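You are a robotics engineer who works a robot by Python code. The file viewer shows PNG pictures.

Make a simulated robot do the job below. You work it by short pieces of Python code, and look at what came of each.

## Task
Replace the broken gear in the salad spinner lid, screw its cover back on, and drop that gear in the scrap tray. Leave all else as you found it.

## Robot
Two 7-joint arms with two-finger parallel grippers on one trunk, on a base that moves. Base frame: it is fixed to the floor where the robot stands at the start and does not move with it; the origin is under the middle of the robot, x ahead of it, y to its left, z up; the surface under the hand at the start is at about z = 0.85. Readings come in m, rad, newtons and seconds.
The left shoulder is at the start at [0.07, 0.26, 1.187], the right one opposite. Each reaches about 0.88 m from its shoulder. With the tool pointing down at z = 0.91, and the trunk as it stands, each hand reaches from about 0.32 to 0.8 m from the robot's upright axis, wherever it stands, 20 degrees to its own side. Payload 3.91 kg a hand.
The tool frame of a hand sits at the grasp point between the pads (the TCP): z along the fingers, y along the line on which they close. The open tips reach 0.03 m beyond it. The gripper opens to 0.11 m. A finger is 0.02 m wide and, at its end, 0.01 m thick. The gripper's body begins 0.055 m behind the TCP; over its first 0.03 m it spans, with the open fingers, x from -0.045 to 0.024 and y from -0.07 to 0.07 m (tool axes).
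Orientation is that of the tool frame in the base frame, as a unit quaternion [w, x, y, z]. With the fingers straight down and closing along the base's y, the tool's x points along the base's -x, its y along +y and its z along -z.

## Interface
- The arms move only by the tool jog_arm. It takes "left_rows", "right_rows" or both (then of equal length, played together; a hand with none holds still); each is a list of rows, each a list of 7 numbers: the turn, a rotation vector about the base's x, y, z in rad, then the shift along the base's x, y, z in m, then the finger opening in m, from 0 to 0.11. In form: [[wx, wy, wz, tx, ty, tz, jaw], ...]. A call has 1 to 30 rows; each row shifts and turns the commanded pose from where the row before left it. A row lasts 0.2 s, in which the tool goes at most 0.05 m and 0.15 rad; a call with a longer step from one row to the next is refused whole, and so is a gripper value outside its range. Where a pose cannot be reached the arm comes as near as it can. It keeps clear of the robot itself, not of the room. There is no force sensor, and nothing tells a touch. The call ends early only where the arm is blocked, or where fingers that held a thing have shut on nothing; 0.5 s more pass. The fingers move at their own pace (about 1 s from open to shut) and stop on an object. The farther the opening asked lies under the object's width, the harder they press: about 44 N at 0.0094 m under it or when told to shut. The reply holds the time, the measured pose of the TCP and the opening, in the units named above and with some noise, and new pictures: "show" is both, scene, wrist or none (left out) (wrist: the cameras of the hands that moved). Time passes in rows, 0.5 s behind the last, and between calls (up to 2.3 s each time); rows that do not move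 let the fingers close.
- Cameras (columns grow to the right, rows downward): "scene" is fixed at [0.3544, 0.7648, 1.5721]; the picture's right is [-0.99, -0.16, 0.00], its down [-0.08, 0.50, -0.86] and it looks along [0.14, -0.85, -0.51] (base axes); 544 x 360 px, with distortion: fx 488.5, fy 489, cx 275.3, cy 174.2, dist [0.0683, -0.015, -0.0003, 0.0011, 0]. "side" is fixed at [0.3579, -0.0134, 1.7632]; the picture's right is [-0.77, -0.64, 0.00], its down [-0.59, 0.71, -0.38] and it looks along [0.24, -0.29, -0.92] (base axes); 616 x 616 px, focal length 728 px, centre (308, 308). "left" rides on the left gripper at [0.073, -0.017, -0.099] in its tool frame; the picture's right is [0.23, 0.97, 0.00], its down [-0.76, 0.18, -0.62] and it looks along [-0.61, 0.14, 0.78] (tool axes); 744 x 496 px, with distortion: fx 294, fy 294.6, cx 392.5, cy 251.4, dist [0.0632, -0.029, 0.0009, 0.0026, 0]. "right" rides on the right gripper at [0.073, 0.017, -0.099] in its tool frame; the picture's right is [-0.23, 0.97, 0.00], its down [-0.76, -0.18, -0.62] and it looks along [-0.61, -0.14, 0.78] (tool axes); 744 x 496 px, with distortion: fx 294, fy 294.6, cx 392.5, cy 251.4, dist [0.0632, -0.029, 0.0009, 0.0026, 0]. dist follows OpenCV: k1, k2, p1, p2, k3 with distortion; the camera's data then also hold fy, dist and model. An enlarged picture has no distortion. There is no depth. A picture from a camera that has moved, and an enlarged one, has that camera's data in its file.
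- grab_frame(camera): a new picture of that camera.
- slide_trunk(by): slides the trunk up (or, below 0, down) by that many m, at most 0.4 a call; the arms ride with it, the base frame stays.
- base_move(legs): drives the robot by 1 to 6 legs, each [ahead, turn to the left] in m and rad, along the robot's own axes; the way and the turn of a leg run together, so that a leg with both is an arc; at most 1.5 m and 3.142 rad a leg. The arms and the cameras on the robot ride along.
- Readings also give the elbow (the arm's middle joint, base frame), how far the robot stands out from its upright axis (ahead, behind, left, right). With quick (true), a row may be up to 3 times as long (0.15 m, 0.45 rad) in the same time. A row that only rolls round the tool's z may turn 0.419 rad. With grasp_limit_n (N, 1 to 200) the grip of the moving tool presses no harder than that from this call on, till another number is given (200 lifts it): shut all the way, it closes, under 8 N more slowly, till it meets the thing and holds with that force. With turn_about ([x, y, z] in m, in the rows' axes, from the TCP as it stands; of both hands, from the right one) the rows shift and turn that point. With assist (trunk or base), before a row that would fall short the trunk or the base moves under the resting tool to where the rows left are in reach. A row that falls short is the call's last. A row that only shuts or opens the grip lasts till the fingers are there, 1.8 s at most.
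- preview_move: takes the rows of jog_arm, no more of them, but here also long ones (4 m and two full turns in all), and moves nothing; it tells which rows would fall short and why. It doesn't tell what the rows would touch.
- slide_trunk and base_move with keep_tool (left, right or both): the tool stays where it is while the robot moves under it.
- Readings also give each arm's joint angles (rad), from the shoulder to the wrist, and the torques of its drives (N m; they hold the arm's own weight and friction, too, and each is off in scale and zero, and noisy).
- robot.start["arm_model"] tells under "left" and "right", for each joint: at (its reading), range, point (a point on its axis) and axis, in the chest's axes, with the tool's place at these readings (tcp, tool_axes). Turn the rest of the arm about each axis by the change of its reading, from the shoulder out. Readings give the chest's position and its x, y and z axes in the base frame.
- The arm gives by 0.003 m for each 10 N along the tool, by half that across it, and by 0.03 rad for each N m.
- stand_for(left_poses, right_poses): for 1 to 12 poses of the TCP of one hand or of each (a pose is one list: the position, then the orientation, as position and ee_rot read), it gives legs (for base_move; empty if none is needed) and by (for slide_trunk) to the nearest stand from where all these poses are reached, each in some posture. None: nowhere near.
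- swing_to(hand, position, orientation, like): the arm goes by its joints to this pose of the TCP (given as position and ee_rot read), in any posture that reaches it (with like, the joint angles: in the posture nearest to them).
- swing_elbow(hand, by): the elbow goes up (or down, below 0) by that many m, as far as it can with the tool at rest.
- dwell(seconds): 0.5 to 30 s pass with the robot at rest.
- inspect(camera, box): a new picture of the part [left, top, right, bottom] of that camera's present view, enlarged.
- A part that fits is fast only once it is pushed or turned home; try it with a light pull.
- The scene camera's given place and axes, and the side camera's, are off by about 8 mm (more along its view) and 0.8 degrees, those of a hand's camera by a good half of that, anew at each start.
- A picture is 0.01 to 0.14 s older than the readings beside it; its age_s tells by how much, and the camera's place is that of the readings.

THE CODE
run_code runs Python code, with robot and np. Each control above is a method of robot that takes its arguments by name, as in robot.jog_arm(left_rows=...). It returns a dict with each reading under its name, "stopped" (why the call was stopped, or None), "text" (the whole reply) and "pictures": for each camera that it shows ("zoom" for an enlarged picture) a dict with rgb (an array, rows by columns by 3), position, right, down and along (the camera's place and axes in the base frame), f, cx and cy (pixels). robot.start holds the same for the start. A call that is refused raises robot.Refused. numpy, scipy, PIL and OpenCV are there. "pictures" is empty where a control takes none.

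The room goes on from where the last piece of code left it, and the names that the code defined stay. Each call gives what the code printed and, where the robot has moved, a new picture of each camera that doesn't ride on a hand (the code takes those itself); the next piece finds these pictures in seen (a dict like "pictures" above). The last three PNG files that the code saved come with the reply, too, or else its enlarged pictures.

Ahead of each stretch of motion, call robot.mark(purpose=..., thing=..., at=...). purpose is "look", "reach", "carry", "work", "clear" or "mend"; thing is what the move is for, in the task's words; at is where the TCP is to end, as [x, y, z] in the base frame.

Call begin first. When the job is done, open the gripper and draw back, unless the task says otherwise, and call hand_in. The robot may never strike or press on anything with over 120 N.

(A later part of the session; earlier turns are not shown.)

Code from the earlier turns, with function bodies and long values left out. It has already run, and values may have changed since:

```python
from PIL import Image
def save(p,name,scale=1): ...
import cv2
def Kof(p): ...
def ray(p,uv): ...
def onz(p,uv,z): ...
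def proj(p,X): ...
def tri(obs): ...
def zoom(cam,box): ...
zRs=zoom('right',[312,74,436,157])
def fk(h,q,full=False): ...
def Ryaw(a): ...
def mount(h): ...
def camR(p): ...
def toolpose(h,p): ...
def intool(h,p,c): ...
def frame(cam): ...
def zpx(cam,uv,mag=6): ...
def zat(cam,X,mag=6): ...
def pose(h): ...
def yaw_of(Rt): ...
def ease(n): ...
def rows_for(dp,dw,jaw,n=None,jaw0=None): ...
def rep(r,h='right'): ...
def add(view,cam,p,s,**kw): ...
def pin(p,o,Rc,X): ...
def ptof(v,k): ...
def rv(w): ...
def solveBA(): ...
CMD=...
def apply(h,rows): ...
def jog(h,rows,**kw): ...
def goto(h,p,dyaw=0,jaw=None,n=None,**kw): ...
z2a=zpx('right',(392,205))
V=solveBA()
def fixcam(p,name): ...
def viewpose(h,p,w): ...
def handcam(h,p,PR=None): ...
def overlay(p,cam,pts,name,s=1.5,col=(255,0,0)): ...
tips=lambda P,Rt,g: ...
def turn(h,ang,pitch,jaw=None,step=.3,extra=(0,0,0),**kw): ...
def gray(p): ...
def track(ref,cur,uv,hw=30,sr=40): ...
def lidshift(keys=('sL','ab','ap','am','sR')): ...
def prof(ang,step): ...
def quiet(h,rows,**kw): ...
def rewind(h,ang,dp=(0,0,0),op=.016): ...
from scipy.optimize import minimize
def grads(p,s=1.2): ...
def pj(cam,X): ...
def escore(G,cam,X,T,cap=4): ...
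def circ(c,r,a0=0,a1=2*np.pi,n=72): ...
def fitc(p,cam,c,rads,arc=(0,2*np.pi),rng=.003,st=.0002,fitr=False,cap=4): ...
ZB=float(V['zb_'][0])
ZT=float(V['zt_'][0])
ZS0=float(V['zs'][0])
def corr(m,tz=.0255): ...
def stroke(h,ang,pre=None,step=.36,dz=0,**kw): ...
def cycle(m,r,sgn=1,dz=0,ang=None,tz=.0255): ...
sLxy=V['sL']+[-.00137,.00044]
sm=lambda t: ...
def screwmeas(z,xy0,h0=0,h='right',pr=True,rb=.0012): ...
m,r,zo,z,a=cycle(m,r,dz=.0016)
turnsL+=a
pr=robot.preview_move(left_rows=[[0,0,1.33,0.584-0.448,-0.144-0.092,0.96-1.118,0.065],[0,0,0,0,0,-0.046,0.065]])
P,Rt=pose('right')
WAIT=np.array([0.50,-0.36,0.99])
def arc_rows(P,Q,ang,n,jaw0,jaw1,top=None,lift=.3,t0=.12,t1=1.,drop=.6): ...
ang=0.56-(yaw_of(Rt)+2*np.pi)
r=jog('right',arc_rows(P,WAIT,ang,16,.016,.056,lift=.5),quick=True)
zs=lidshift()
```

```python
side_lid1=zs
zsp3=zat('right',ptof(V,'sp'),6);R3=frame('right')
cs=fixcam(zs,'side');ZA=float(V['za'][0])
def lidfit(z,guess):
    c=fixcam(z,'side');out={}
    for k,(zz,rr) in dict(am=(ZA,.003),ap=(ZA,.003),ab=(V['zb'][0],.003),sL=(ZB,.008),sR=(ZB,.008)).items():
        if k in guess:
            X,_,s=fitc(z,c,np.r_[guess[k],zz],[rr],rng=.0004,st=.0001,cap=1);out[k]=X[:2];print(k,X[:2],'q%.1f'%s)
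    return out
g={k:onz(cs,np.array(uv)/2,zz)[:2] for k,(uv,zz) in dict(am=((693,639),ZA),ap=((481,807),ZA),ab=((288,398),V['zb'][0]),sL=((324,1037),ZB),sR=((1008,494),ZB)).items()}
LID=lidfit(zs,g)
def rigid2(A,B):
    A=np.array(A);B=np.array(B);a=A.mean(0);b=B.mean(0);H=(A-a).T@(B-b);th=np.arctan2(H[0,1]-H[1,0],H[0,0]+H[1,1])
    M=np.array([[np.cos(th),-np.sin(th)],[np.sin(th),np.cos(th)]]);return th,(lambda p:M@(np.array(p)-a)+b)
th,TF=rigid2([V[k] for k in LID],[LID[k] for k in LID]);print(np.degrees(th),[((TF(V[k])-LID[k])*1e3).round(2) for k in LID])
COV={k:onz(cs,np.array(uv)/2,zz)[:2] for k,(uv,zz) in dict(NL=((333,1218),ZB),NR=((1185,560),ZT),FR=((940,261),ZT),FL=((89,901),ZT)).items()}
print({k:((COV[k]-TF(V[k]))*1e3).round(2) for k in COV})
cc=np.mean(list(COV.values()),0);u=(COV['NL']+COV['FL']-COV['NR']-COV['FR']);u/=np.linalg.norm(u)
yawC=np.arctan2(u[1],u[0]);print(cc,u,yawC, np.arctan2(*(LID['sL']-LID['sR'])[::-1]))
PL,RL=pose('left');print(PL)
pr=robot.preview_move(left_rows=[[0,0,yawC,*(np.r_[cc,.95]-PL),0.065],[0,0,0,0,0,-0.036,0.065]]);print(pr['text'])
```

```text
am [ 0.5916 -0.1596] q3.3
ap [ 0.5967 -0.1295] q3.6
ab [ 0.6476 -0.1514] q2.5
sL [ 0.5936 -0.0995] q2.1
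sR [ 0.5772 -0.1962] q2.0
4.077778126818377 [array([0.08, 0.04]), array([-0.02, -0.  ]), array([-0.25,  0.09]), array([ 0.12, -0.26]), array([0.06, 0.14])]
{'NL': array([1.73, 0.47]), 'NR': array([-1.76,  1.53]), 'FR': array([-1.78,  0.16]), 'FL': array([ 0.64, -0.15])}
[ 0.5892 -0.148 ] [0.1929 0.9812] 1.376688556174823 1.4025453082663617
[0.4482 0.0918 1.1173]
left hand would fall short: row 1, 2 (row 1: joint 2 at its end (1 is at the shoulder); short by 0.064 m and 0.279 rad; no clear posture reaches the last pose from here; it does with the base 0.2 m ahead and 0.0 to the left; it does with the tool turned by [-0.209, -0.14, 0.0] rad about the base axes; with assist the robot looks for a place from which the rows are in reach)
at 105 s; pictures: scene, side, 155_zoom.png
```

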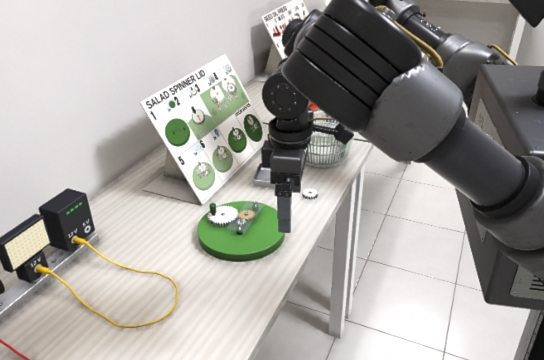

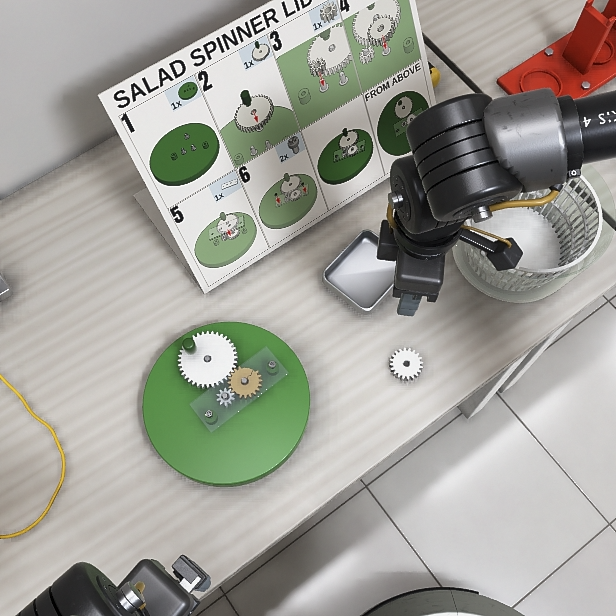

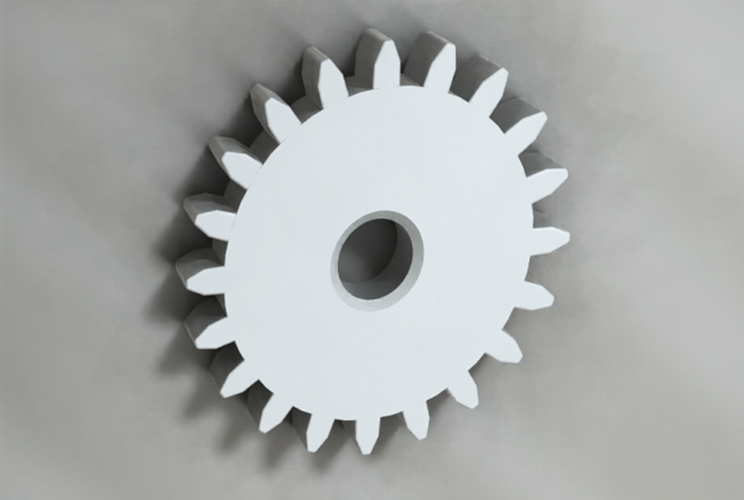

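```python
cam=handcam('right',z2a,viewpose('right',z2a,'r2'));G=grads(z2a)
zz=np.arange(.868,.877,.0002);sc=[escore(G,cam,*circ(np.r_[V['sR'],a],.008,np.pi-1.3,np.pi+.7),cap=.3) for a in zz];print('lid top',zz[np.argmax(sc)],np.round(sc,1))
add('r3','right',zsp3,1,sp=(377.3,261.3))
V0=V;V1=solveBA()
P,Rt=pose('right');CMD['right'].update(p=np.array([.5005,-.362,.989]))
robot.mark(purpose='reach',thing='cover',at=[*cc,0.9143])
r=jog('right',arc_rows(CMD['right']['p'],np.r_[cc,.933],yawC-.56,9,.056,.06,t0=0,t1=.9,drop=.4))
save(frame('right'),'a.png',1.5)
```

```text
lid top 0.8715999999999996 [1.  1.  1.  1.1 1.1 1.1 1.  1.  1.  1.  1.  1.  1.  1.1 1.2 1.3 1.5 1.7 1.9 1.9 1.6 1.1 0.8 0.8 0.7 0.7 0.6 0.6 0.6 0.7 0.7 0.7 0.7 0.7 0.6 0.7 0.7
 0.6 0.7 0.7 0.7 0.7 0.6 0.6 0.6 0.6]
side NLb [1.1 2.6]
l0 am [-0.7  1.6]
l0 NLt [-2.9  0.2]
l0 FRt [ 0.9 -2.3]
f right 1 -1 [-0.3  0.2]
f right -1 -1 [0.6 0.6]
f right 1 1 [-0.3 -0.2]
f right -1 1 [-0.3 -1.1]
f right 1 -1 [ 0.9 -0.2]
f right 1 1 [ 0.5 -0.2]
f left 1 -1 [-0.1  0.5]
f left 1 1 [-0.6  0.3]
f left -1 1 [-0.2 -0. ]
f right 1 -1 [-0.   0.1]
f right 1 1 [0.3 1. ]
f right 1 -1 [-1.4]
f right -1 -1 [-0.2]
f right 1 1 [0.1]
f right -1 1 [-0.5]
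f left -1 -1 [-0.1]
f left -1 1 [-0.6]
f left 1 1 [1.7]
sL [ 0.5957 -0.0995] +- [0.0006 0.0004]
sR [ 0.5724 -0.1944] +- [0.0006 0.0005]
am [ 0.5894 -0.159 ] +- [0.0006 0.0004]
ap [ 0.5965 -0.1294] +- [0.0006 0.0004]
ab [ 0.6455 -0.1547] +- [0.0008 0.0005]
sp [ 0.4535 -0.3172] +- [0.0006 0.0005]
NL [ 0.58   -0.0843] +- [0.0006 0.0004]
NR [ 0.5516 -0.2006] +- [0.0005 0.0005]
FL [ 0.6245 -0.095 ] +- [0.0007 0.0005]
FR [ 0.596  -0.2114] +- [0.0006 0.0005]
zs [0.8923] +- [0.0008]
za [0.8875] +- [0.0008]
zb [0.8843] +- [0.0009]
zsp [0.8569] +- [0.002]
zt_ [0.8884] +- [0.0008]
zb_ [0.8835] +- [0.0008]
m_right [ 0.0014  0.0013  0.0021  0.0032 -0.0008 -0.0032] +- [0.0003 0.0003 0.0004 0.0019 0.0024 0.0015]
m_left [ 0.0053 -0.0016 -0.0022 -0.0074 -0.0028  0.0075] +- [0.0004 0.0004 0.0004 0.002  0.0027 0.0016]
fg [0.0097 0.0007] +- [0.0001 0.0001]
v_l0 [-0.0006  0.0002 -0.0004  0.0013  0.0006 -0.0008] +- [0.0006 0.0006 0.0006 0.0014 0.0014 0.0013]
v_r0 [ 0.0001  0.0004  0.0001  0.0004  0.0006 -0.0003] +- [0.0005 0.0005 0.0006 0.0014 0.0014 0.0013]
v_r1 [-0.0001 -0.0004 -0.0001  0.0004  0.0004 -0.0011] +- [0.0004 0.0004 0.0004 0.0014 0.0014 0.0012]
v_r2 [ 0.0003 -0.0004  0.0004 -0.0009 -0.0002  0.0013] +- [0.0004 0.0004 0.0005 0.0015 0.0015 0.0013]
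v_r3 [ 0.0003  0.0001  0.0001  0.0001 -0.0002 -0.0001] +- [0.0005 0.0007 0.0007 0.0015 0.0015 0.0015]
v_scene [ 0.0029  0.0117 -0.0016  0.0055 -0.0011  0.009 ] +- [0.0049 0.0036 0.0057 0.0038 0.0052 0.0031]
v_side [ 0.0024  0.0013 -0.0052  0.0011 -0.0025  0.0126] +- [0.0053 0.0055 0.0029 0.006  0.0061 0.0024]
41.018002403854354
right t 107.9 stop None P [ 0.5893 -0.1471  0.9345] yaw 1.3728 z [ 0.0015 -0.0017 -1.    ] gap 0.0597 read [0.5896, -0.148, 0.9349]
   q [1.871, 0.211, -2.128, 1.442, -1.117, 0.349, 1.426] tau [22.83, 0.41, 4.64, -5.88, -0.34, 0.04, -0.18] chest [0.0011, 0.0012, 1.1872]
   cmd [ 0.5892 -0.148   0.933 ] yaw 1.3764
at 108 s; pictures: scene, side, a.png
```

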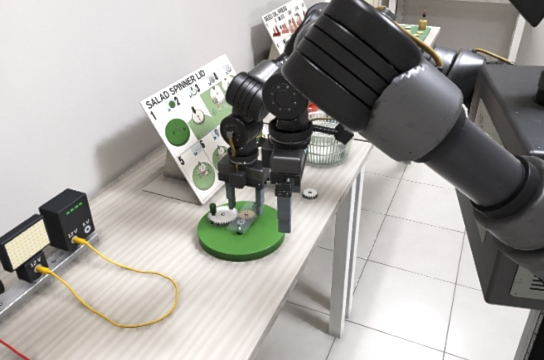

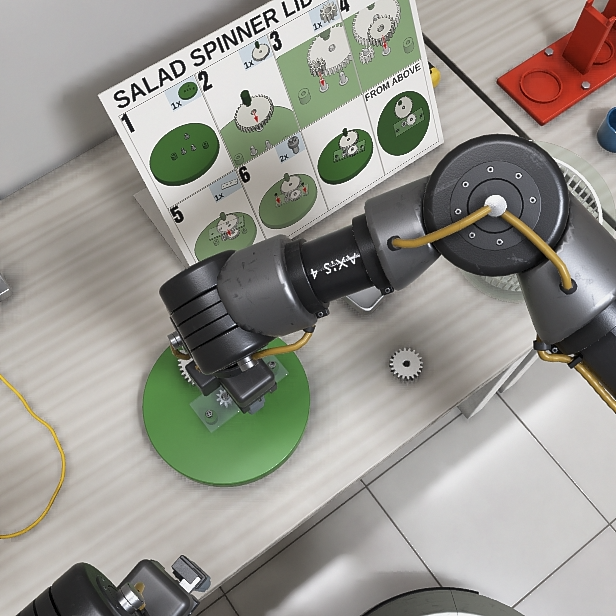

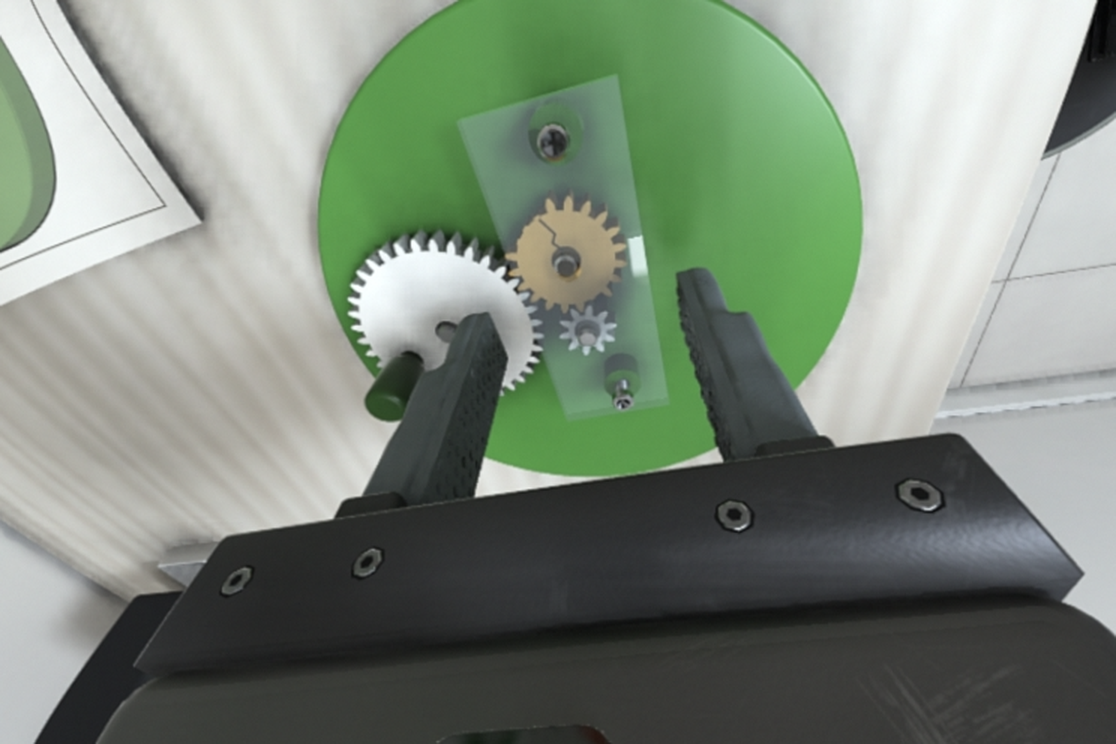

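```python
ZL=.8717
def seg(a,b,n):
    a=np.array(a,float);b=np.array(b,float);t=(np.arange(n)+.5)/n;return a+np.outer(t,b-a),np.tile((b-a)/np.linalg.norm(b-a),(n,1))
def cat(L): return np.vstack([l[0] for l in L]),np.vstack([l[1] for l in L])
O=V['ap'];LP={k:V[k]-O for k in('sL','sR','am','ap','ab')}
M_LID=cat([circ(np.r_[LP[k],0],.008,n=60) for k in('sL','sR')]+[circ(np.r_[LP[k],ZL-ZB],.008,n=40) for k in('sL','sR')]+[circ(np.r_[LP[k],ZA-ZB],.003,n=40) for k in('am','ap')])
def cover_model(a=.0599,b=.0229,t=.0049):
    c=[(a,b),(-a,b),(-a,-b),(a,-b)]
    return cat([seg([*c[i],z],[*c[(i+1)%4],z],60 if i%2==0 else 40) for i in range(4) for z in(0,t)])
M_COV=cover_model()
def place(M,x):
    Rm=rv([x[4],x[5],0])@rv([0,0,x[3]]) if len(x)>4 else rv([0,0,x[3]]);return M[0]@Rm.T+x[:3],M[1]@Rm.T
def handmask(z,gap,h='right'):
    c=intool(h,z,V['m_'+h]);mk=np.ones(z['rgb'].shape[:2],np.uint8)
    boxes=[[(sx*.0105,sy*(gap/2+y),zz) for sx in(-1,1) for y,zz in yz] for sy in(-1,1) for yz in([(-.0003,.0305),(.0105,.0305),(.0115,.008),(-.0003,.008)],[(-.0003,.009),(.016,.009),(.018,-.055),(-.0003,-.055)])]
    boxes.append([(x,y,-.054) for x in(.026,-.03) for y in(-.07,.07)])
    for b in boxes: cv2.fillConvexPoly(mk,cv2.convexHull(pj(c,np.array(b)).astype(np.int32)),0)
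    return mk
def fitM(views,M,x0,free=(0,1,2,3),sig=(7,3,1.2),cap=1.,spread=.001,starts=6):
    x0=np.array(x0,float);L=np.linalg.norm(M[0][:,:2],axis=1).max();S=np.array([1e-3]*3+[1e-3/L]*3)[list(free)]
    def X(d): x=x0.copy();x[list(free)]+=d*S;return x
    P0,_=place(M,x0);sel=[]
    for z,c,mk in views:
        u=pj(c,P0);H,W=z['rgb'].shape[:2];ok=(u[:,0]>12)&(u[:,0]<W-12)&(u[:,1]>12)&(u[:,1]<H-12)
        if mk is not None: ok[ok]&=mk[u[ok,1].astype(int),u[ok,0].astype(int)]>0
        sel.append(ok)
    N=sum(s.sum() for s in sel);rng=np.random.default_rng(0);cands=[np.zeros(len(free))]+[rng.normal(size=len(free))*spread*1e3 for i in range(starts-1)]
    for s in sig:
        Gs=[grads(v[0],s) for v in views]
        def f(d):
            Pp,T=place(M,X(d));return -sum(escore(G,v[1],Pp[k],T[k],cap/s)*k.sum() for G,v,k in zip(Gs,views,sel) if k.any())/N
        out=[minimize(f,d,method='Nelder-Mead',options=dict(initial_simplex=d+np.r_[np.zeros((1,len(d))),np.eye(len(d))*.1*s],xatol=.01,fatol=1e-4)) for d in cands]
        out.sort(key=lambda o:o.fun);cands=[o.x for o in out[:3]]
    return X(out[0].x),-out[0].fun
def hviews(pts,gap,mag=5):
    fr=handcam('right',frame('right'));vs=[]
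    for X in pts:
        z=zpx('right',proj(fr,X),mag);vs.append((z,handcam('right',z),handmask(z,gap)))
    return vs
def draw(views,items,name,s=1.,cols=2):
    ims=[]
    for z,c,mk in views:
        im=cv2.resize(z['rgb'],None,fx=s,fy=s,interpolation=cv2.INTER_CUBIC)
        for (M,x),col in zip(items,[(255,0,0),(255,255,0),(0,0,255),(255,0,255)]):
            for u in (pj(c,place(M,x)[0])+.5)*s-.5:
                if np.abs(u).max()<5000: cv2.circle(im,(int(round(u[0])),int(round(u[1]))),1,col,-1)
        ims.append(im)
    H=min(i.shape[0] for i in ims);W=min(i.shape[1] for i in ims);ims=[i[:H,:W] for i in ims];cols=min(cols,len(ims))
    while len(ims)%cols: ims.append(0*ims[0])
    Image.fromarray(np.vstack([np.hstack(ims[i:i+cols]) for i in range(0,len(ims),cols)])).save(name)
lidpt=lambda x,k,dz=0:x[:3]+rv([0,0,x[3]])@np.r_[LP[k],dz]
xl=np.r_[LID['ap'],ZB,th];xc=np.r_[cc,ZB,yawC]
vs=hviews([np.r_[cc+u*a,ZB] for a in(-.05,-.012,.035)],.06,4.5)
xl,q=fitM(vs,M_LID,xl);print('lid',xl,q)
xc,q=fitM(vs,M_COV,xc,cap=.5);print('cover',xc,q)
draw(vs,[(M_LID,xl),(M_COV,xc)],'a.png')
P,Rt=pose('right');print(P,yaw_of(Rt))
```

```text
lid [ 0.5968 -0.1298  0.8845  0.0688] 2.2450520456562746
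cover [ 0.5892 -0.1482  0.8845  1.3784] 3.1067596163670816
[ 0.5893 -0.1471  0.9345] 1.3727723734560677
at 108 s; pictures: a.png
```

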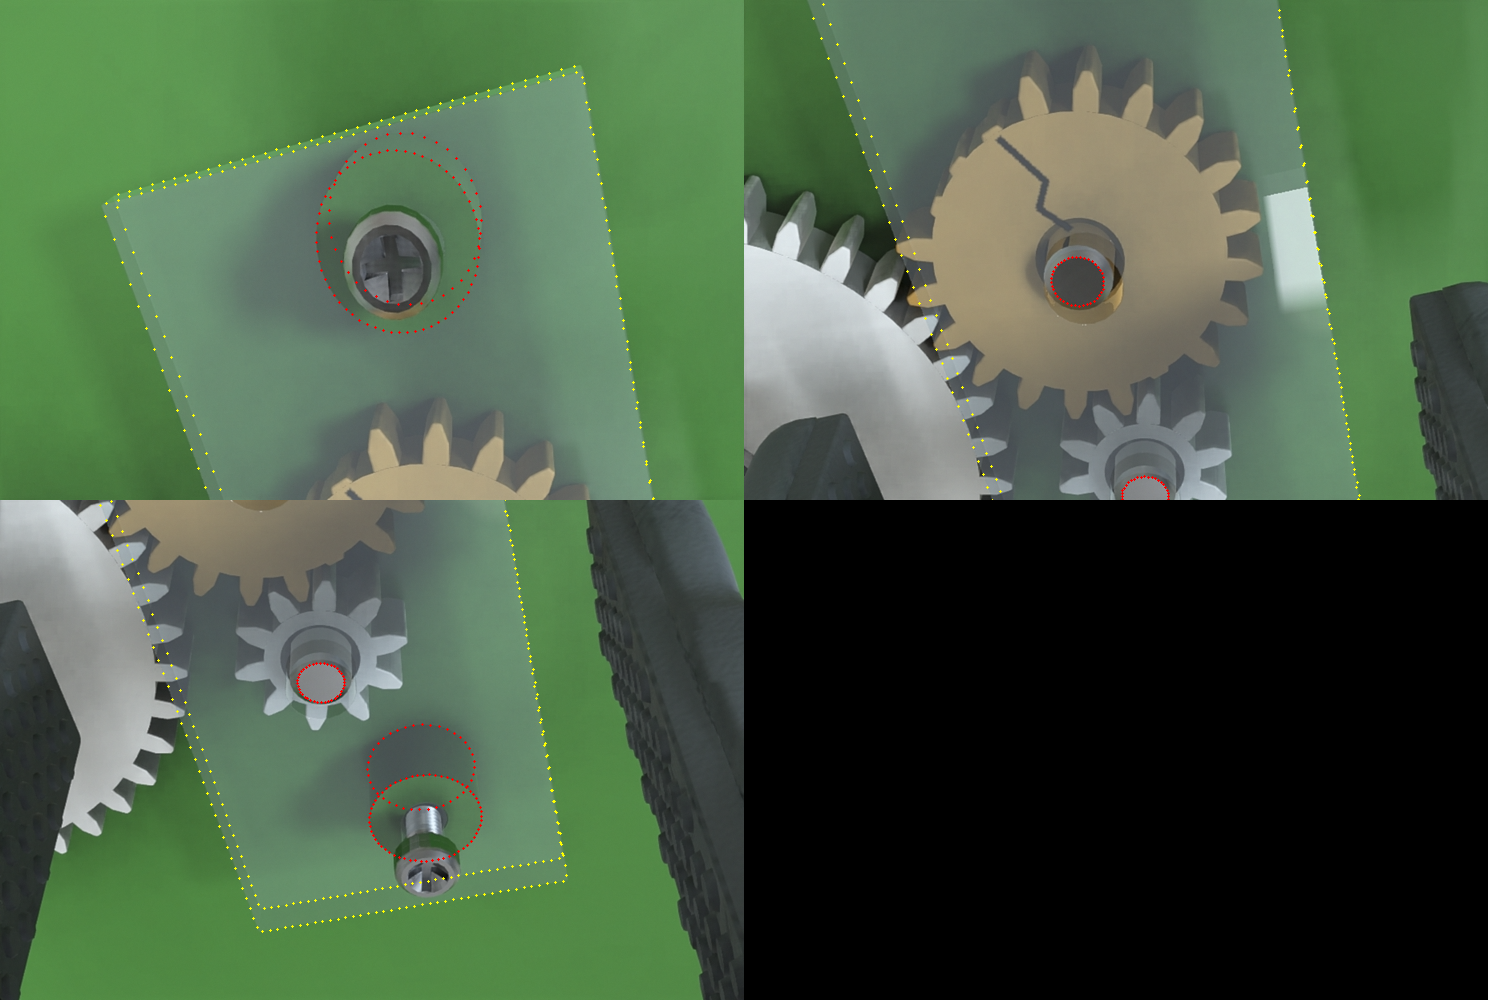

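```python
def rel(dp,dyaw=0,jaw=None,n=None,h='right',**kw):
    return jog(h,rows_for(dp,[0,0,dyaw],CMD[h]['jaw'] if jaw is None else jaw,n),**kw)
CMD['right']['p']=P.copy()
r=rel(xc[:3]+[0,0,.0305]-P,xc[3]-yaw_of(Rt),.056,n=4)
def covmeas(gap,xl,xc,lid=True,free=(0,1,2,3),name='a.png'):
    uu=np.array([np.cos(xc[3]),np.sin(xc[3]),0])
    vs=hviews([xc[:3]+uu*a for a in(-.05,-.012,.035)],gap,4.5)
    if lid: xl,q=fitM(vs,M_LID,xl);print('lid',xl,'%.2f'%q)
    xc,q=fitM(vs,M_COV,xc,free=free,cap=.5);print('cover',xc,'%.2f'%q)
    P,Rt=pose('right');print('P',P,'cover in tool',(Rt.T@(xc[:3]-P)*1e3).round(2),'dyaw %.4f'%(xc[3]-yaw_of(Rt)))
    draw(vs,[(M_LID,xl),(M_COV,xc)],name);return xl,xc,P,Rt
xl,xc,P,Rt=covmeas(.056,xl,xc)
e=Rt.T@(xc[:3]-P)-[0,0,.0302]
assert np.abs(e).max()<.003
pre=[[0,0,0,*(Rt@e),.052]] if max(abs(e[1]),abs(e[2]))>.0006 else []
r=jog('right',pre+[[0]*6+[0.]],grasp_limit_n=20)
robot.mark(purpose='carry',thing='cover',at=[0.529,-0.118,0.902])
r=rel([0,0,.008],n=4)
xl,xc,P,Rt=covmeas(.045,xl,np.r_[xc[:2],xc[2]+.008,xc[3],0,0],free=range(6),name='b.png')
save(zat('scene',[0.578,-0.15,0.9],8),'c.png',2)
```

```text
right t 109.0 stop None P [ 0.5893 -0.1496  0.9138] yaw 1.3850 z [ 0.0014 -0.003  -1.    ] gap 0.0555 read [0.5905, -0.1493, 0.9146]
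   q [1.834, 0.209, -2.136, 1.431, -1.1, 0.321, 1.412] tau [22.4, 1.3, 4.03, -5.9, -0.19, -0.11, -0.29] chest [0.0012, 0.0013, 1.1871]
   cmd [ 0.5892 -0.1482  0.915 ] yaw 1.3820
lid [ 0.597  -0.131   0.8832  0.0719] 2.11
cover [ 0.5896 -0.1494  0.8831  1.3817] 3.09
P [ 0.5893 -0.1496  0.9138] cover in tool [-0.27 -0.17 30.74] dyaw -0.0033
right t 110.2 stop None P [ 0.5895 -0.1496  0.9135] yaw 1.3855 z [ 0.001  -0.0027 -1.    ] gap 0.0455 read [0.5906, -0.1493, 0.9143]
   q [1.834, 0.209, -2.136, 1.431, -1.1, 0.323, 1.412] tau [21.46, 0.98, 4.17, -5.31, -0.24, -0.08, -0.22] chest [0.0012, 0.0013, 1.1872]
   cmd [ 0.5892 -0.1482  0.915 ] yaw 1.3820
right t 111.7 stop None P [ 0.5895 -0.1482  0.9218] yaw 1.3846 z [ 0.0013 -0.003  -1.    ] gap 0.0454 read [0.5893, -0.1494, 0.922]
   q [1.855, 0.206, -2.152, 1.44, -1.089, 0.34, 1.422] tau [22.31, 1.23, 4.2, -5.83, -0.2, -0.07, -0.18] chest [0.0003, -0.0, 1.1859]
   cmd [ 0.5892 -0.1482  0.923 ] yaw 1.3820
lid [ 0.5975 -0.13    0.8834  0.0708] 2.10
cover [ 0.5896 -0.1482  0.8917  1.3808 -0.0057 -0.0067] 3.08
P [ 0.5895 -0.1482  0.9218] cover in tool [-0.07 -0.01 30.15] dyaw -0.0038
at 112 s; pictures: scene, side, a.png, b.png, c.png
```

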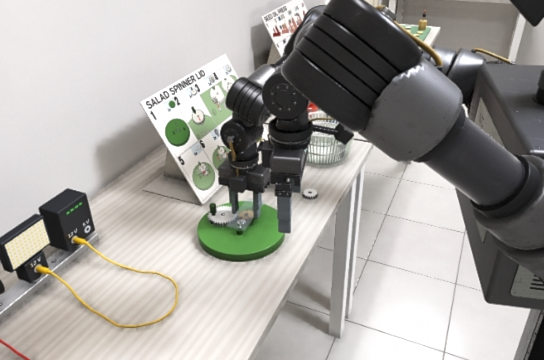

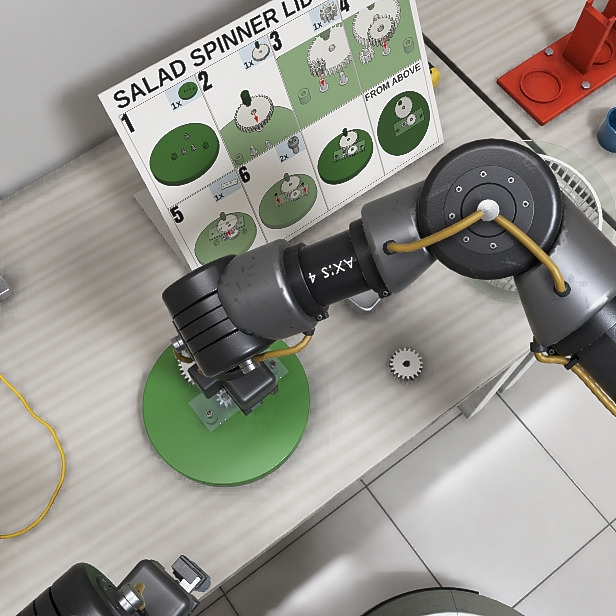

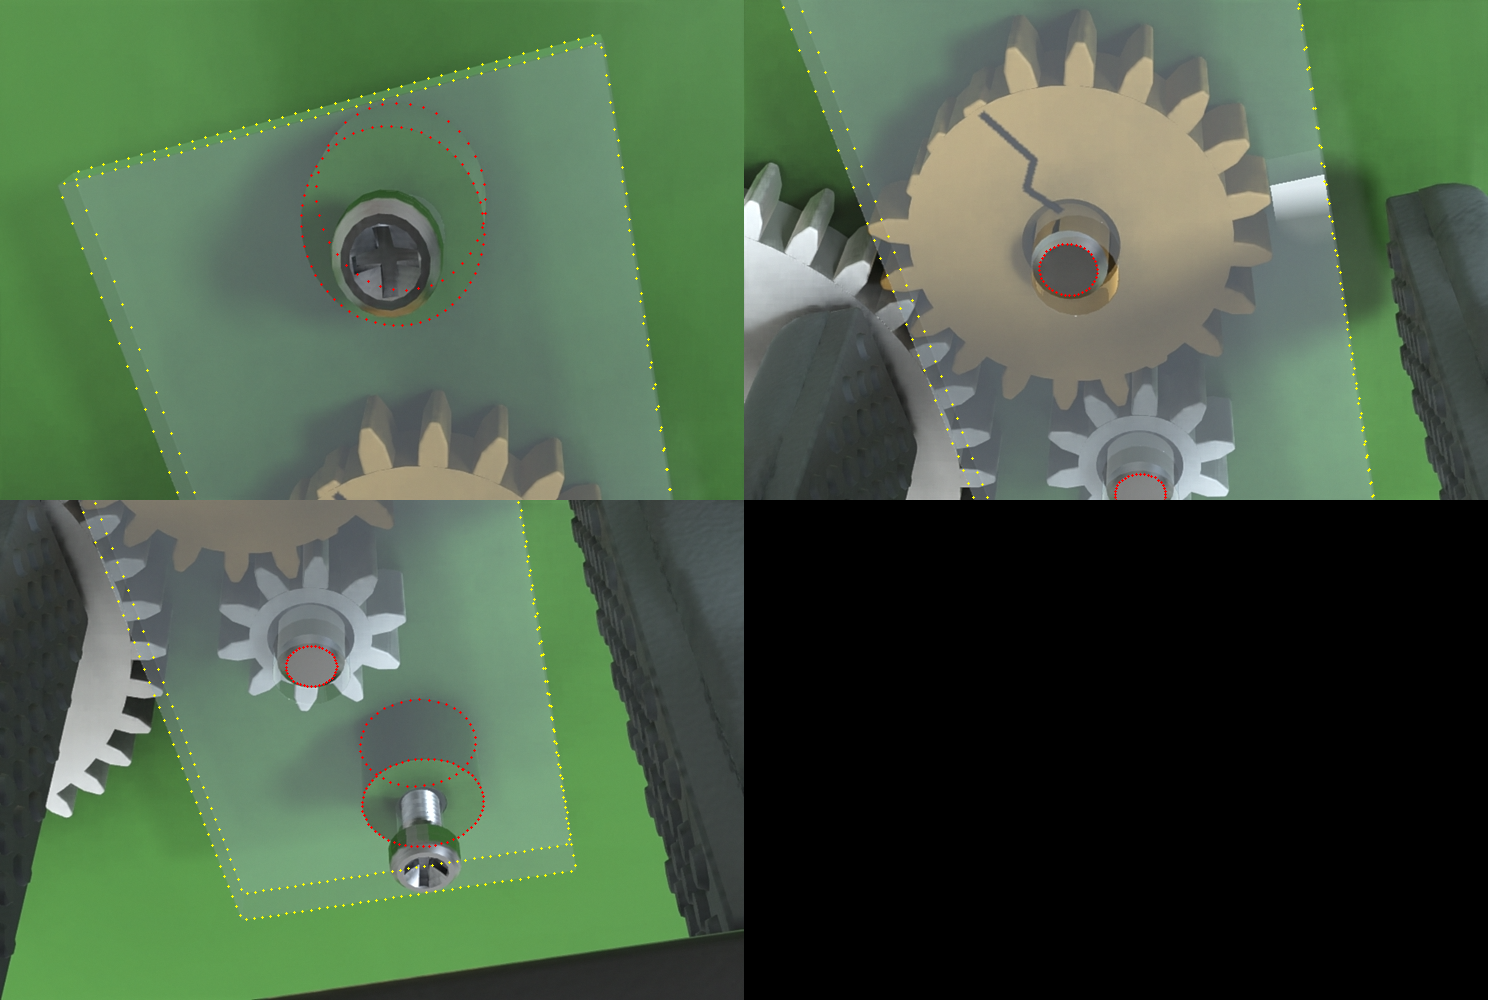

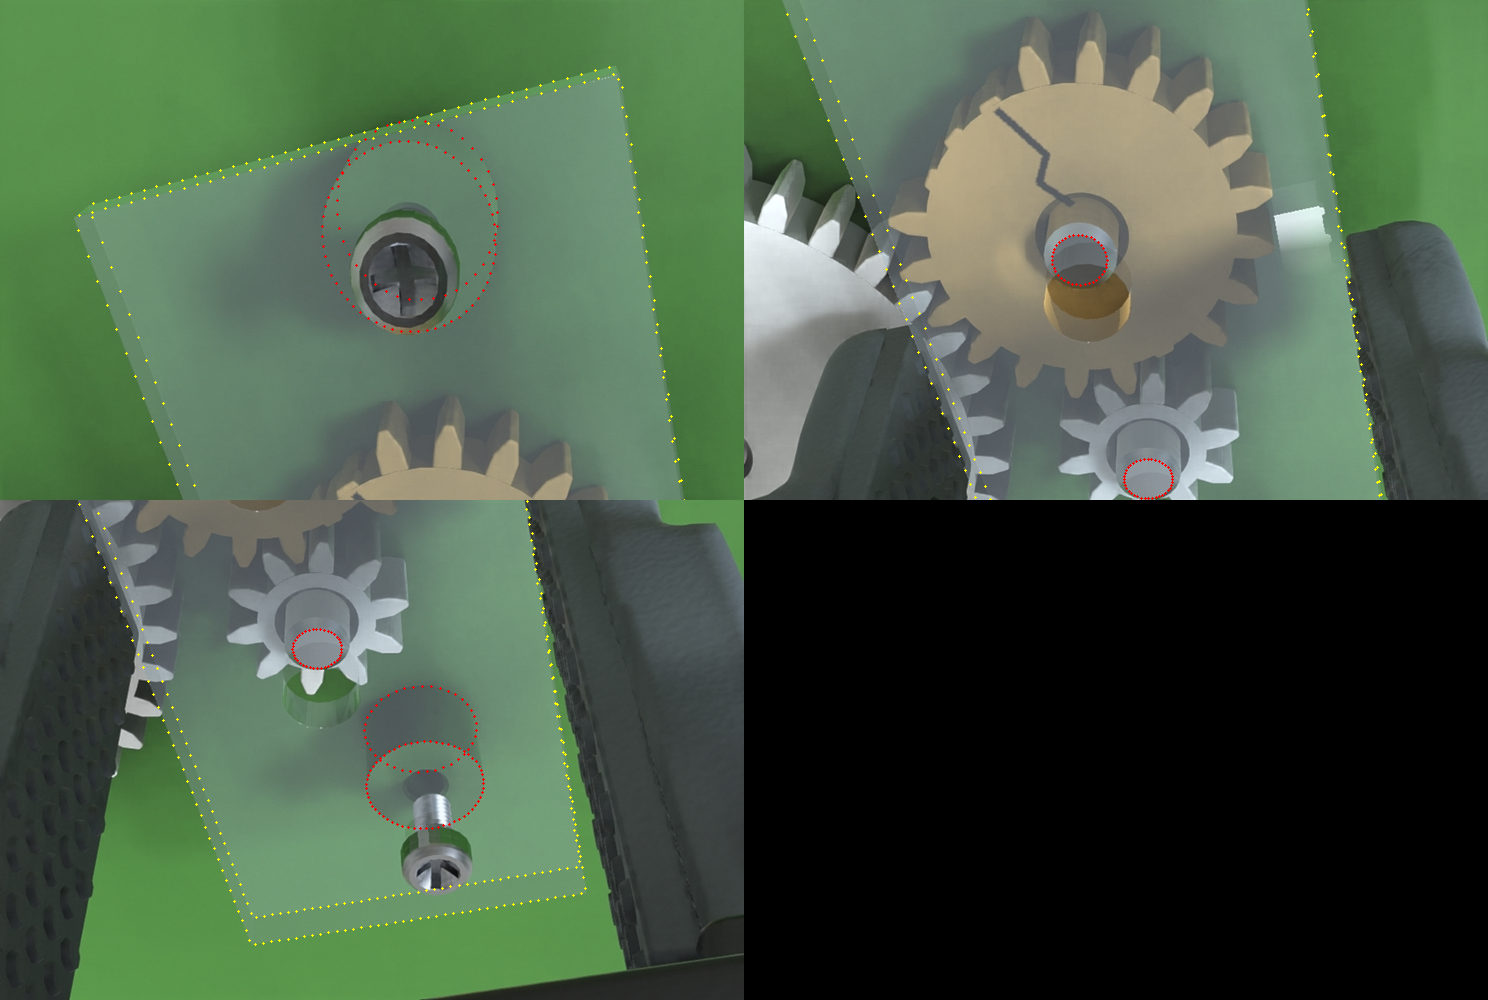

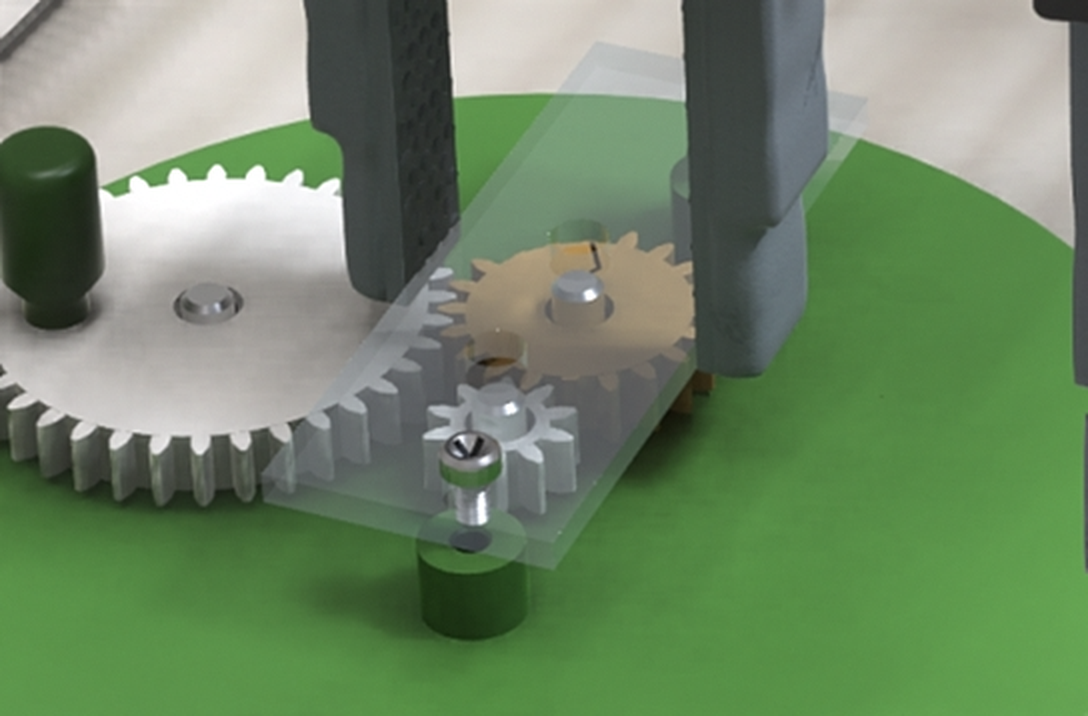

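```python
vv=np.array([np.sin(xc[3]),-np.cos(xc[3])])
Q=np.r_[xl[:2]-.068*vv,xl[2]+(ZL-ZB)+.0303]
robot.mark(purpose='carry',thing='cover',at=list(map(float,Q)))
CMD['right']['p']=P.copy()
r=jog('right',arc_rows(P,Q,0,13,0,0,top=P[2]+.004,lift=.2,t0=0,t1=.62,drop=.45))
xl,xc,P,Rt=covmeas(.045,xl,np.r_[pose('right')[0]-[0,0,.0302],xc[3],0,0],lid=False,free=range(6))
xl,q=fitM(hviews([lidpt(xl,k) for k in('sR','am','sL')],.045),M_LID,xl);print(xl,q,'cover above lid',xc[2]-xl[2]-(ZL-ZB))
save(zat('left',[0.53,-0.117,0.875],4),'b.png',1.5)
```

```text
right t 114.5 stop None P [ 0.5298 -0.1177  0.9012] yaw 1.3835 z [-0.002  -0.0012 -1.    ] gap 0.0454 read [0.5302, -0.1175, 0.9027]
   q [1.817, 0.215, -2.073, 1.669, -1.105, 0.199, 1.627] tau [20.86, 0.77, 4.15, -4.39, -0.16, -0.11, -0.12] chest [0.0003, -0.0002, 1.186]
   cmd [ 0.5308 -0.1172  0.9018] yaw 1.3820
cover [ 0.5297 -0.1178  0.8712  1.3798 -0.0056 -0.003 ] 2.97
P [ 0.5298 -0.1177  0.9012] cover in tool [-0.02  0.07 29.99] dyaw -0.0036
[ 0.5967 -0.1301  0.8828  0.0681] 2.570248715019666 cover above lid 0.00031399071577054016
at 115 s; pictures: scene, side, a.png, b.png
```

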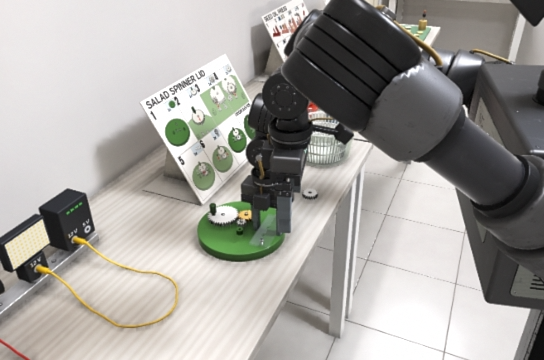

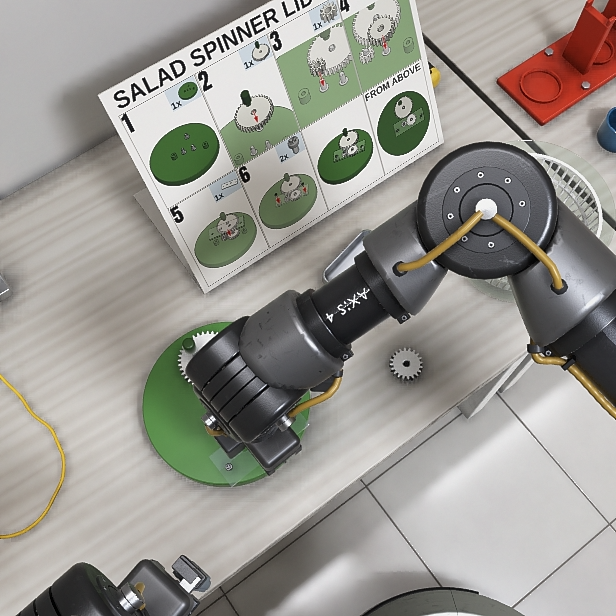

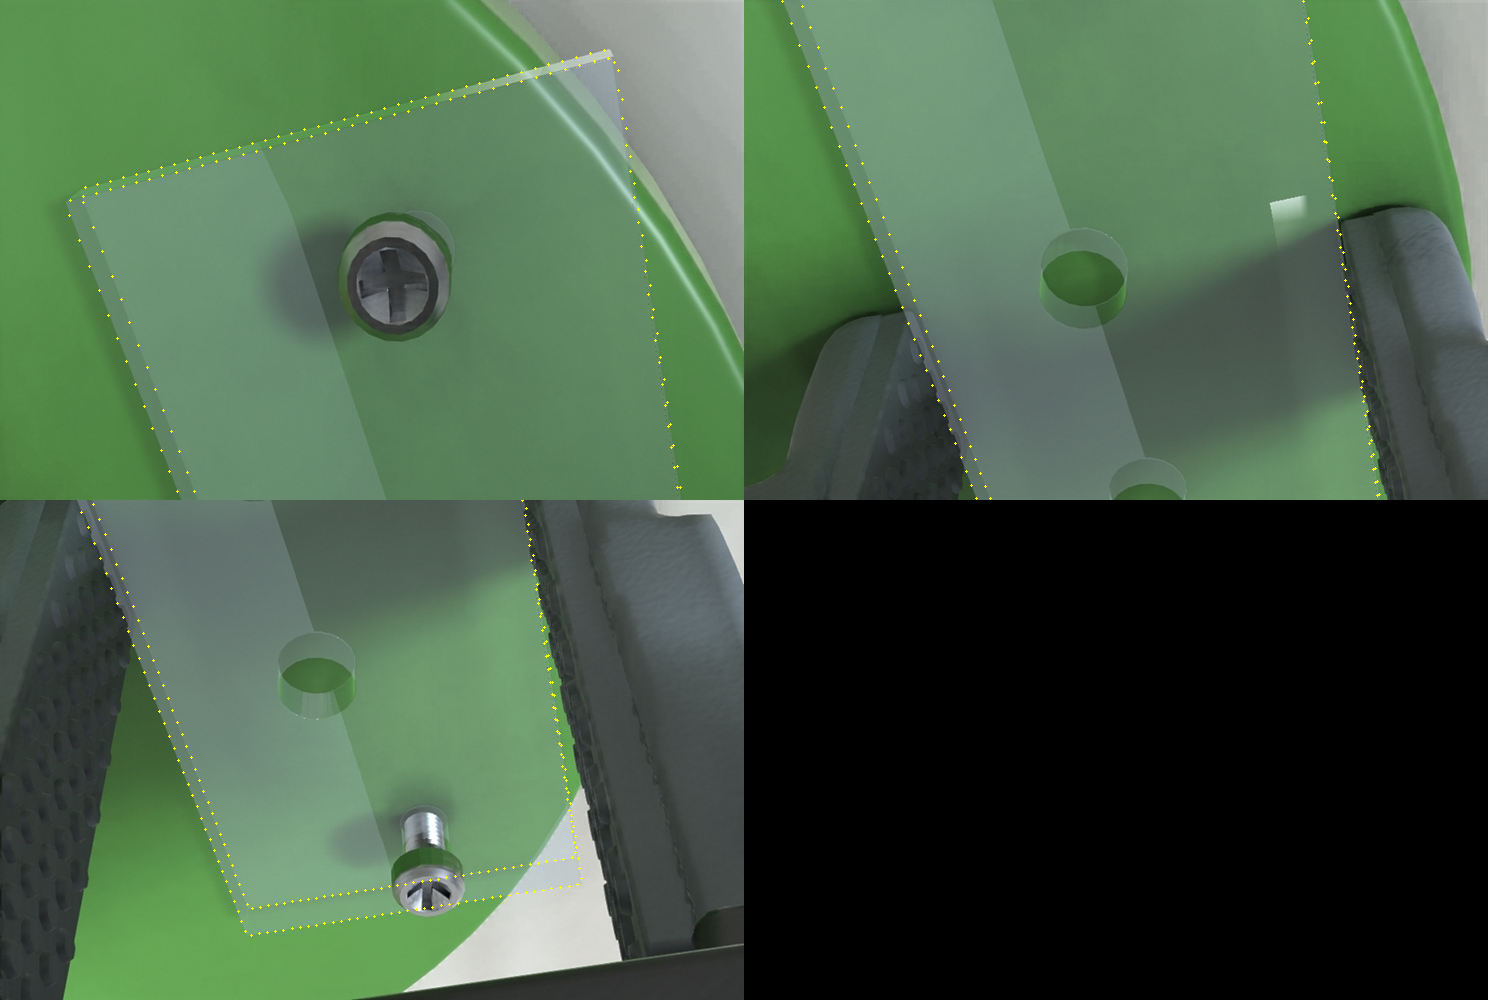

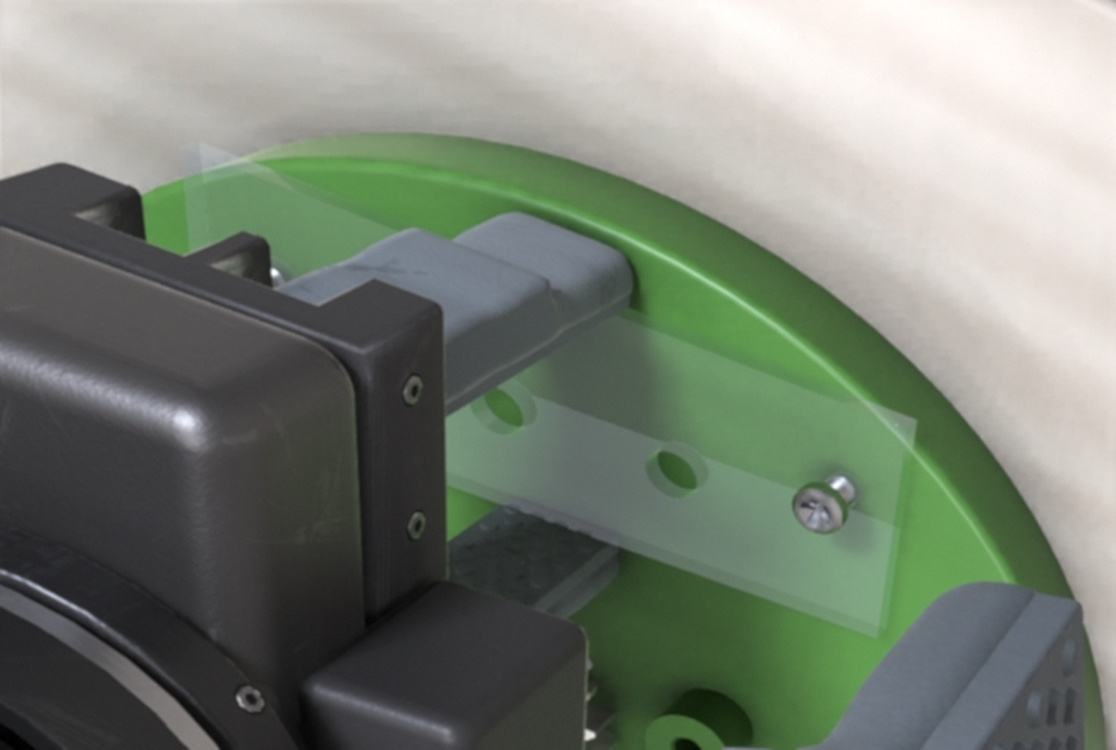

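```python
def gear_model(N,skip=(),bore=True):
    rp=N*.001;L=[]
    for i in range(N):
        if i in skip: continue
        Rm=rv([0,0,2*np.pi*i/N])
        for s in(1,-1):
            a,b,c=[Rm@np.array([x,s*y,0]) for x,y in((rp-.0025,.00138),(rp,.0013),(rp+.002,.00042))]
            L+=[seg(a,b,2),seg(b,c,2)]
        L.append(circ([0,0,0],rp-.0025,2*np.pi*(i+.42)/N,2*np.pi*(i+.74)/N,2))
    if bore:L.append(circ([0,0,0],.0053,n=30))
    return cat(L)
G20,G10,G36=gear_model(20),gear_model(10),gear_model(36)
def fitgear(vs,M,N,c,free=(0,1,3),ph0=None):
    G=[grads(v[0],3) for v in vs]
    if ph0 is None:
        ph=np.linspace(0,2*np.pi/N,24,endpoint=False);ph0=ph[np.argmax([sum(escore(g,v[1],*place(M,np.r_[c,a]),1) for g,v in zip(G,vs)) for a in ph])]
    return fitM(vs,M,np.r_[c,ph0,0,0],free=free,sig=(4,2,1.1),spread=.0005,starts=10,cap=3)
ZG=ZB-.001
vs=hviews([lidpt(xl,k) for k in('am','ap','ab')],.045,4.5)
xg,q=fitgear(vs[:1],G20,20,lidpt(xl,'am',-.001));print(xg,q,lidpt(xl,'am'))
xp,q=fitgear(vs[1:2],G10,10,lidpt(xl,'ap',-.001));print(xp,q,lidpt(xl,'ap'))
xb,q=fitgear(vs[2:],G36,36,lidpt(xl,'ab',-.001));print(xb,q,lidpt(xl,'ab'))
v3=[(zsp3,handcam('right',zsp3),None)];v0=[(zRs,handcam('right',zRs),None)]
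xs,q=fitgear(v0,G20,20,np.array([.4535,-.3172,.858]),free=(0,1,2,3));print(xs,q)
xs,q=fitgear(v3,G20,20,np.array([.4535,-.3172,.858]),free=(0,1,2,3));print(xs,q)
draw(vs+v3,[(G20,xg),(G10,xp),(G36,xb),(G20,xs)],'a.png')
def clear(yaw,off,gap):
    Rt=Ryaw(yaw);c=lidpt(xl,'am')+Rt@[off,0,0]
    pts=np.array([c+Rt@[x,s*(gap/2+y),0] for x in np.linspace(-.01,.01,11) for y in np.linspace(0,.0105,6) for s in(1,-1)])[:,:2]
    return [round(1e3*(np.linalg.norm(pts-lidpt(xl,k)[:2],axis=1).min()-rr),1) for k,rr in(('ap',.012),('ab',.038),('sR',.008))]
for yw in range(24,60,4): print(yw,[[float(a) for a in clear(np.radians(yw),off,g)] for off,g in((0,.042),(.003,.042),(.003,.052),(.005,.042),(.005,.052))])
print('phase deg',np.degrees(xg[3])%18,np.degrees(xs[3])%18)
```

```text
[ 0.5911 -0.1605  0.8818  0.1408  0.      0.    ] 2.0823633953391743 [ 0.5916 -0.1602  0.8828]
[ 0.5964 -0.1306  0.8818  0.4535  0.      0.    ] 2.653721444466214 [ 0.5967 -0.1301  0.8828]
[ 0.6466 -0.1526  0.8818  0.0546  0.      0.    ] 2.1209781408025985 [ 0.6473 -0.1521  0.8828]
[ 0.4532 -0.3177  0.8579  0.1313  0.      0.    ] 2.9448706983290154
[ 0.4531 -0.3171  0.856   0.1334  0.      0.    ] 2.959850710462351
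24 [[-5.1, 6.5, 10.1], [-2.1, 9.5, 7.1], [-2.1, 10.4, 7.1], [-0.1, 11.5, 5.1], [-0.1, 12.3, 5.1]]
28 [[-3.3, 5.0, 11.9], [-0.3, 8.0, 8.9], [-0.2, 8.5, 8.9], [1.7, 10.0, 6.9], [1.8, 10.5, 6.9]]
32 [[-1.7, 3.5, 13.6], [1.3, 6.5, 10.6], [1.7, 6.6, 10.8], [3.3, 8.5, 8.6], [3.6, 8.6, 8.8]]
36 [[-0.2, 1.8, 15.1], [2.8, 4.8, 12.1], [3.5, 4.8, 12.8], [4.8, 6.8, 10.1], [5.5, 6.8, 10.8]]
40 [[1.3, -0.1, 16.6], [4.3, 2.9, 13.7], [5.4, 2.9, 14.8], [6.3, 4.9, 11.7], [7.3, 4.9, 12.9]]
44 [[2.9, -2.3, 18.2], [5.8, 0.7, 15.3], [7.3, 0.7, 16.8], [7.8, 2.7, 13.3], [9.1, 2.7, 15.0]]
48 [[4.5, -4.4, 19.8], [7.3, -1.4, 16.9], [9.1, -1.7, 18.8], [9.3, 0.5, 15.0], [10.9, 0.3, 17.1]]
52 [[6.1, -6.4, 21.4], [8.9, -3.5, 18.6], [11.0, -4.2, 20.8], [10.8, -1.6, 16.7], [12.7, -2.2, 19.2]]
56 [[7.7, -8.4, 23.0], [10.4, -5.5, 20.3], [12.8, -6.7, 22.9], [12.3, -3.6, 18.5], [14.5, -4.7, 21.2]]
phase deg 8.068722278057917 7.644868564558058
at 115 s; pictures: a.png
```

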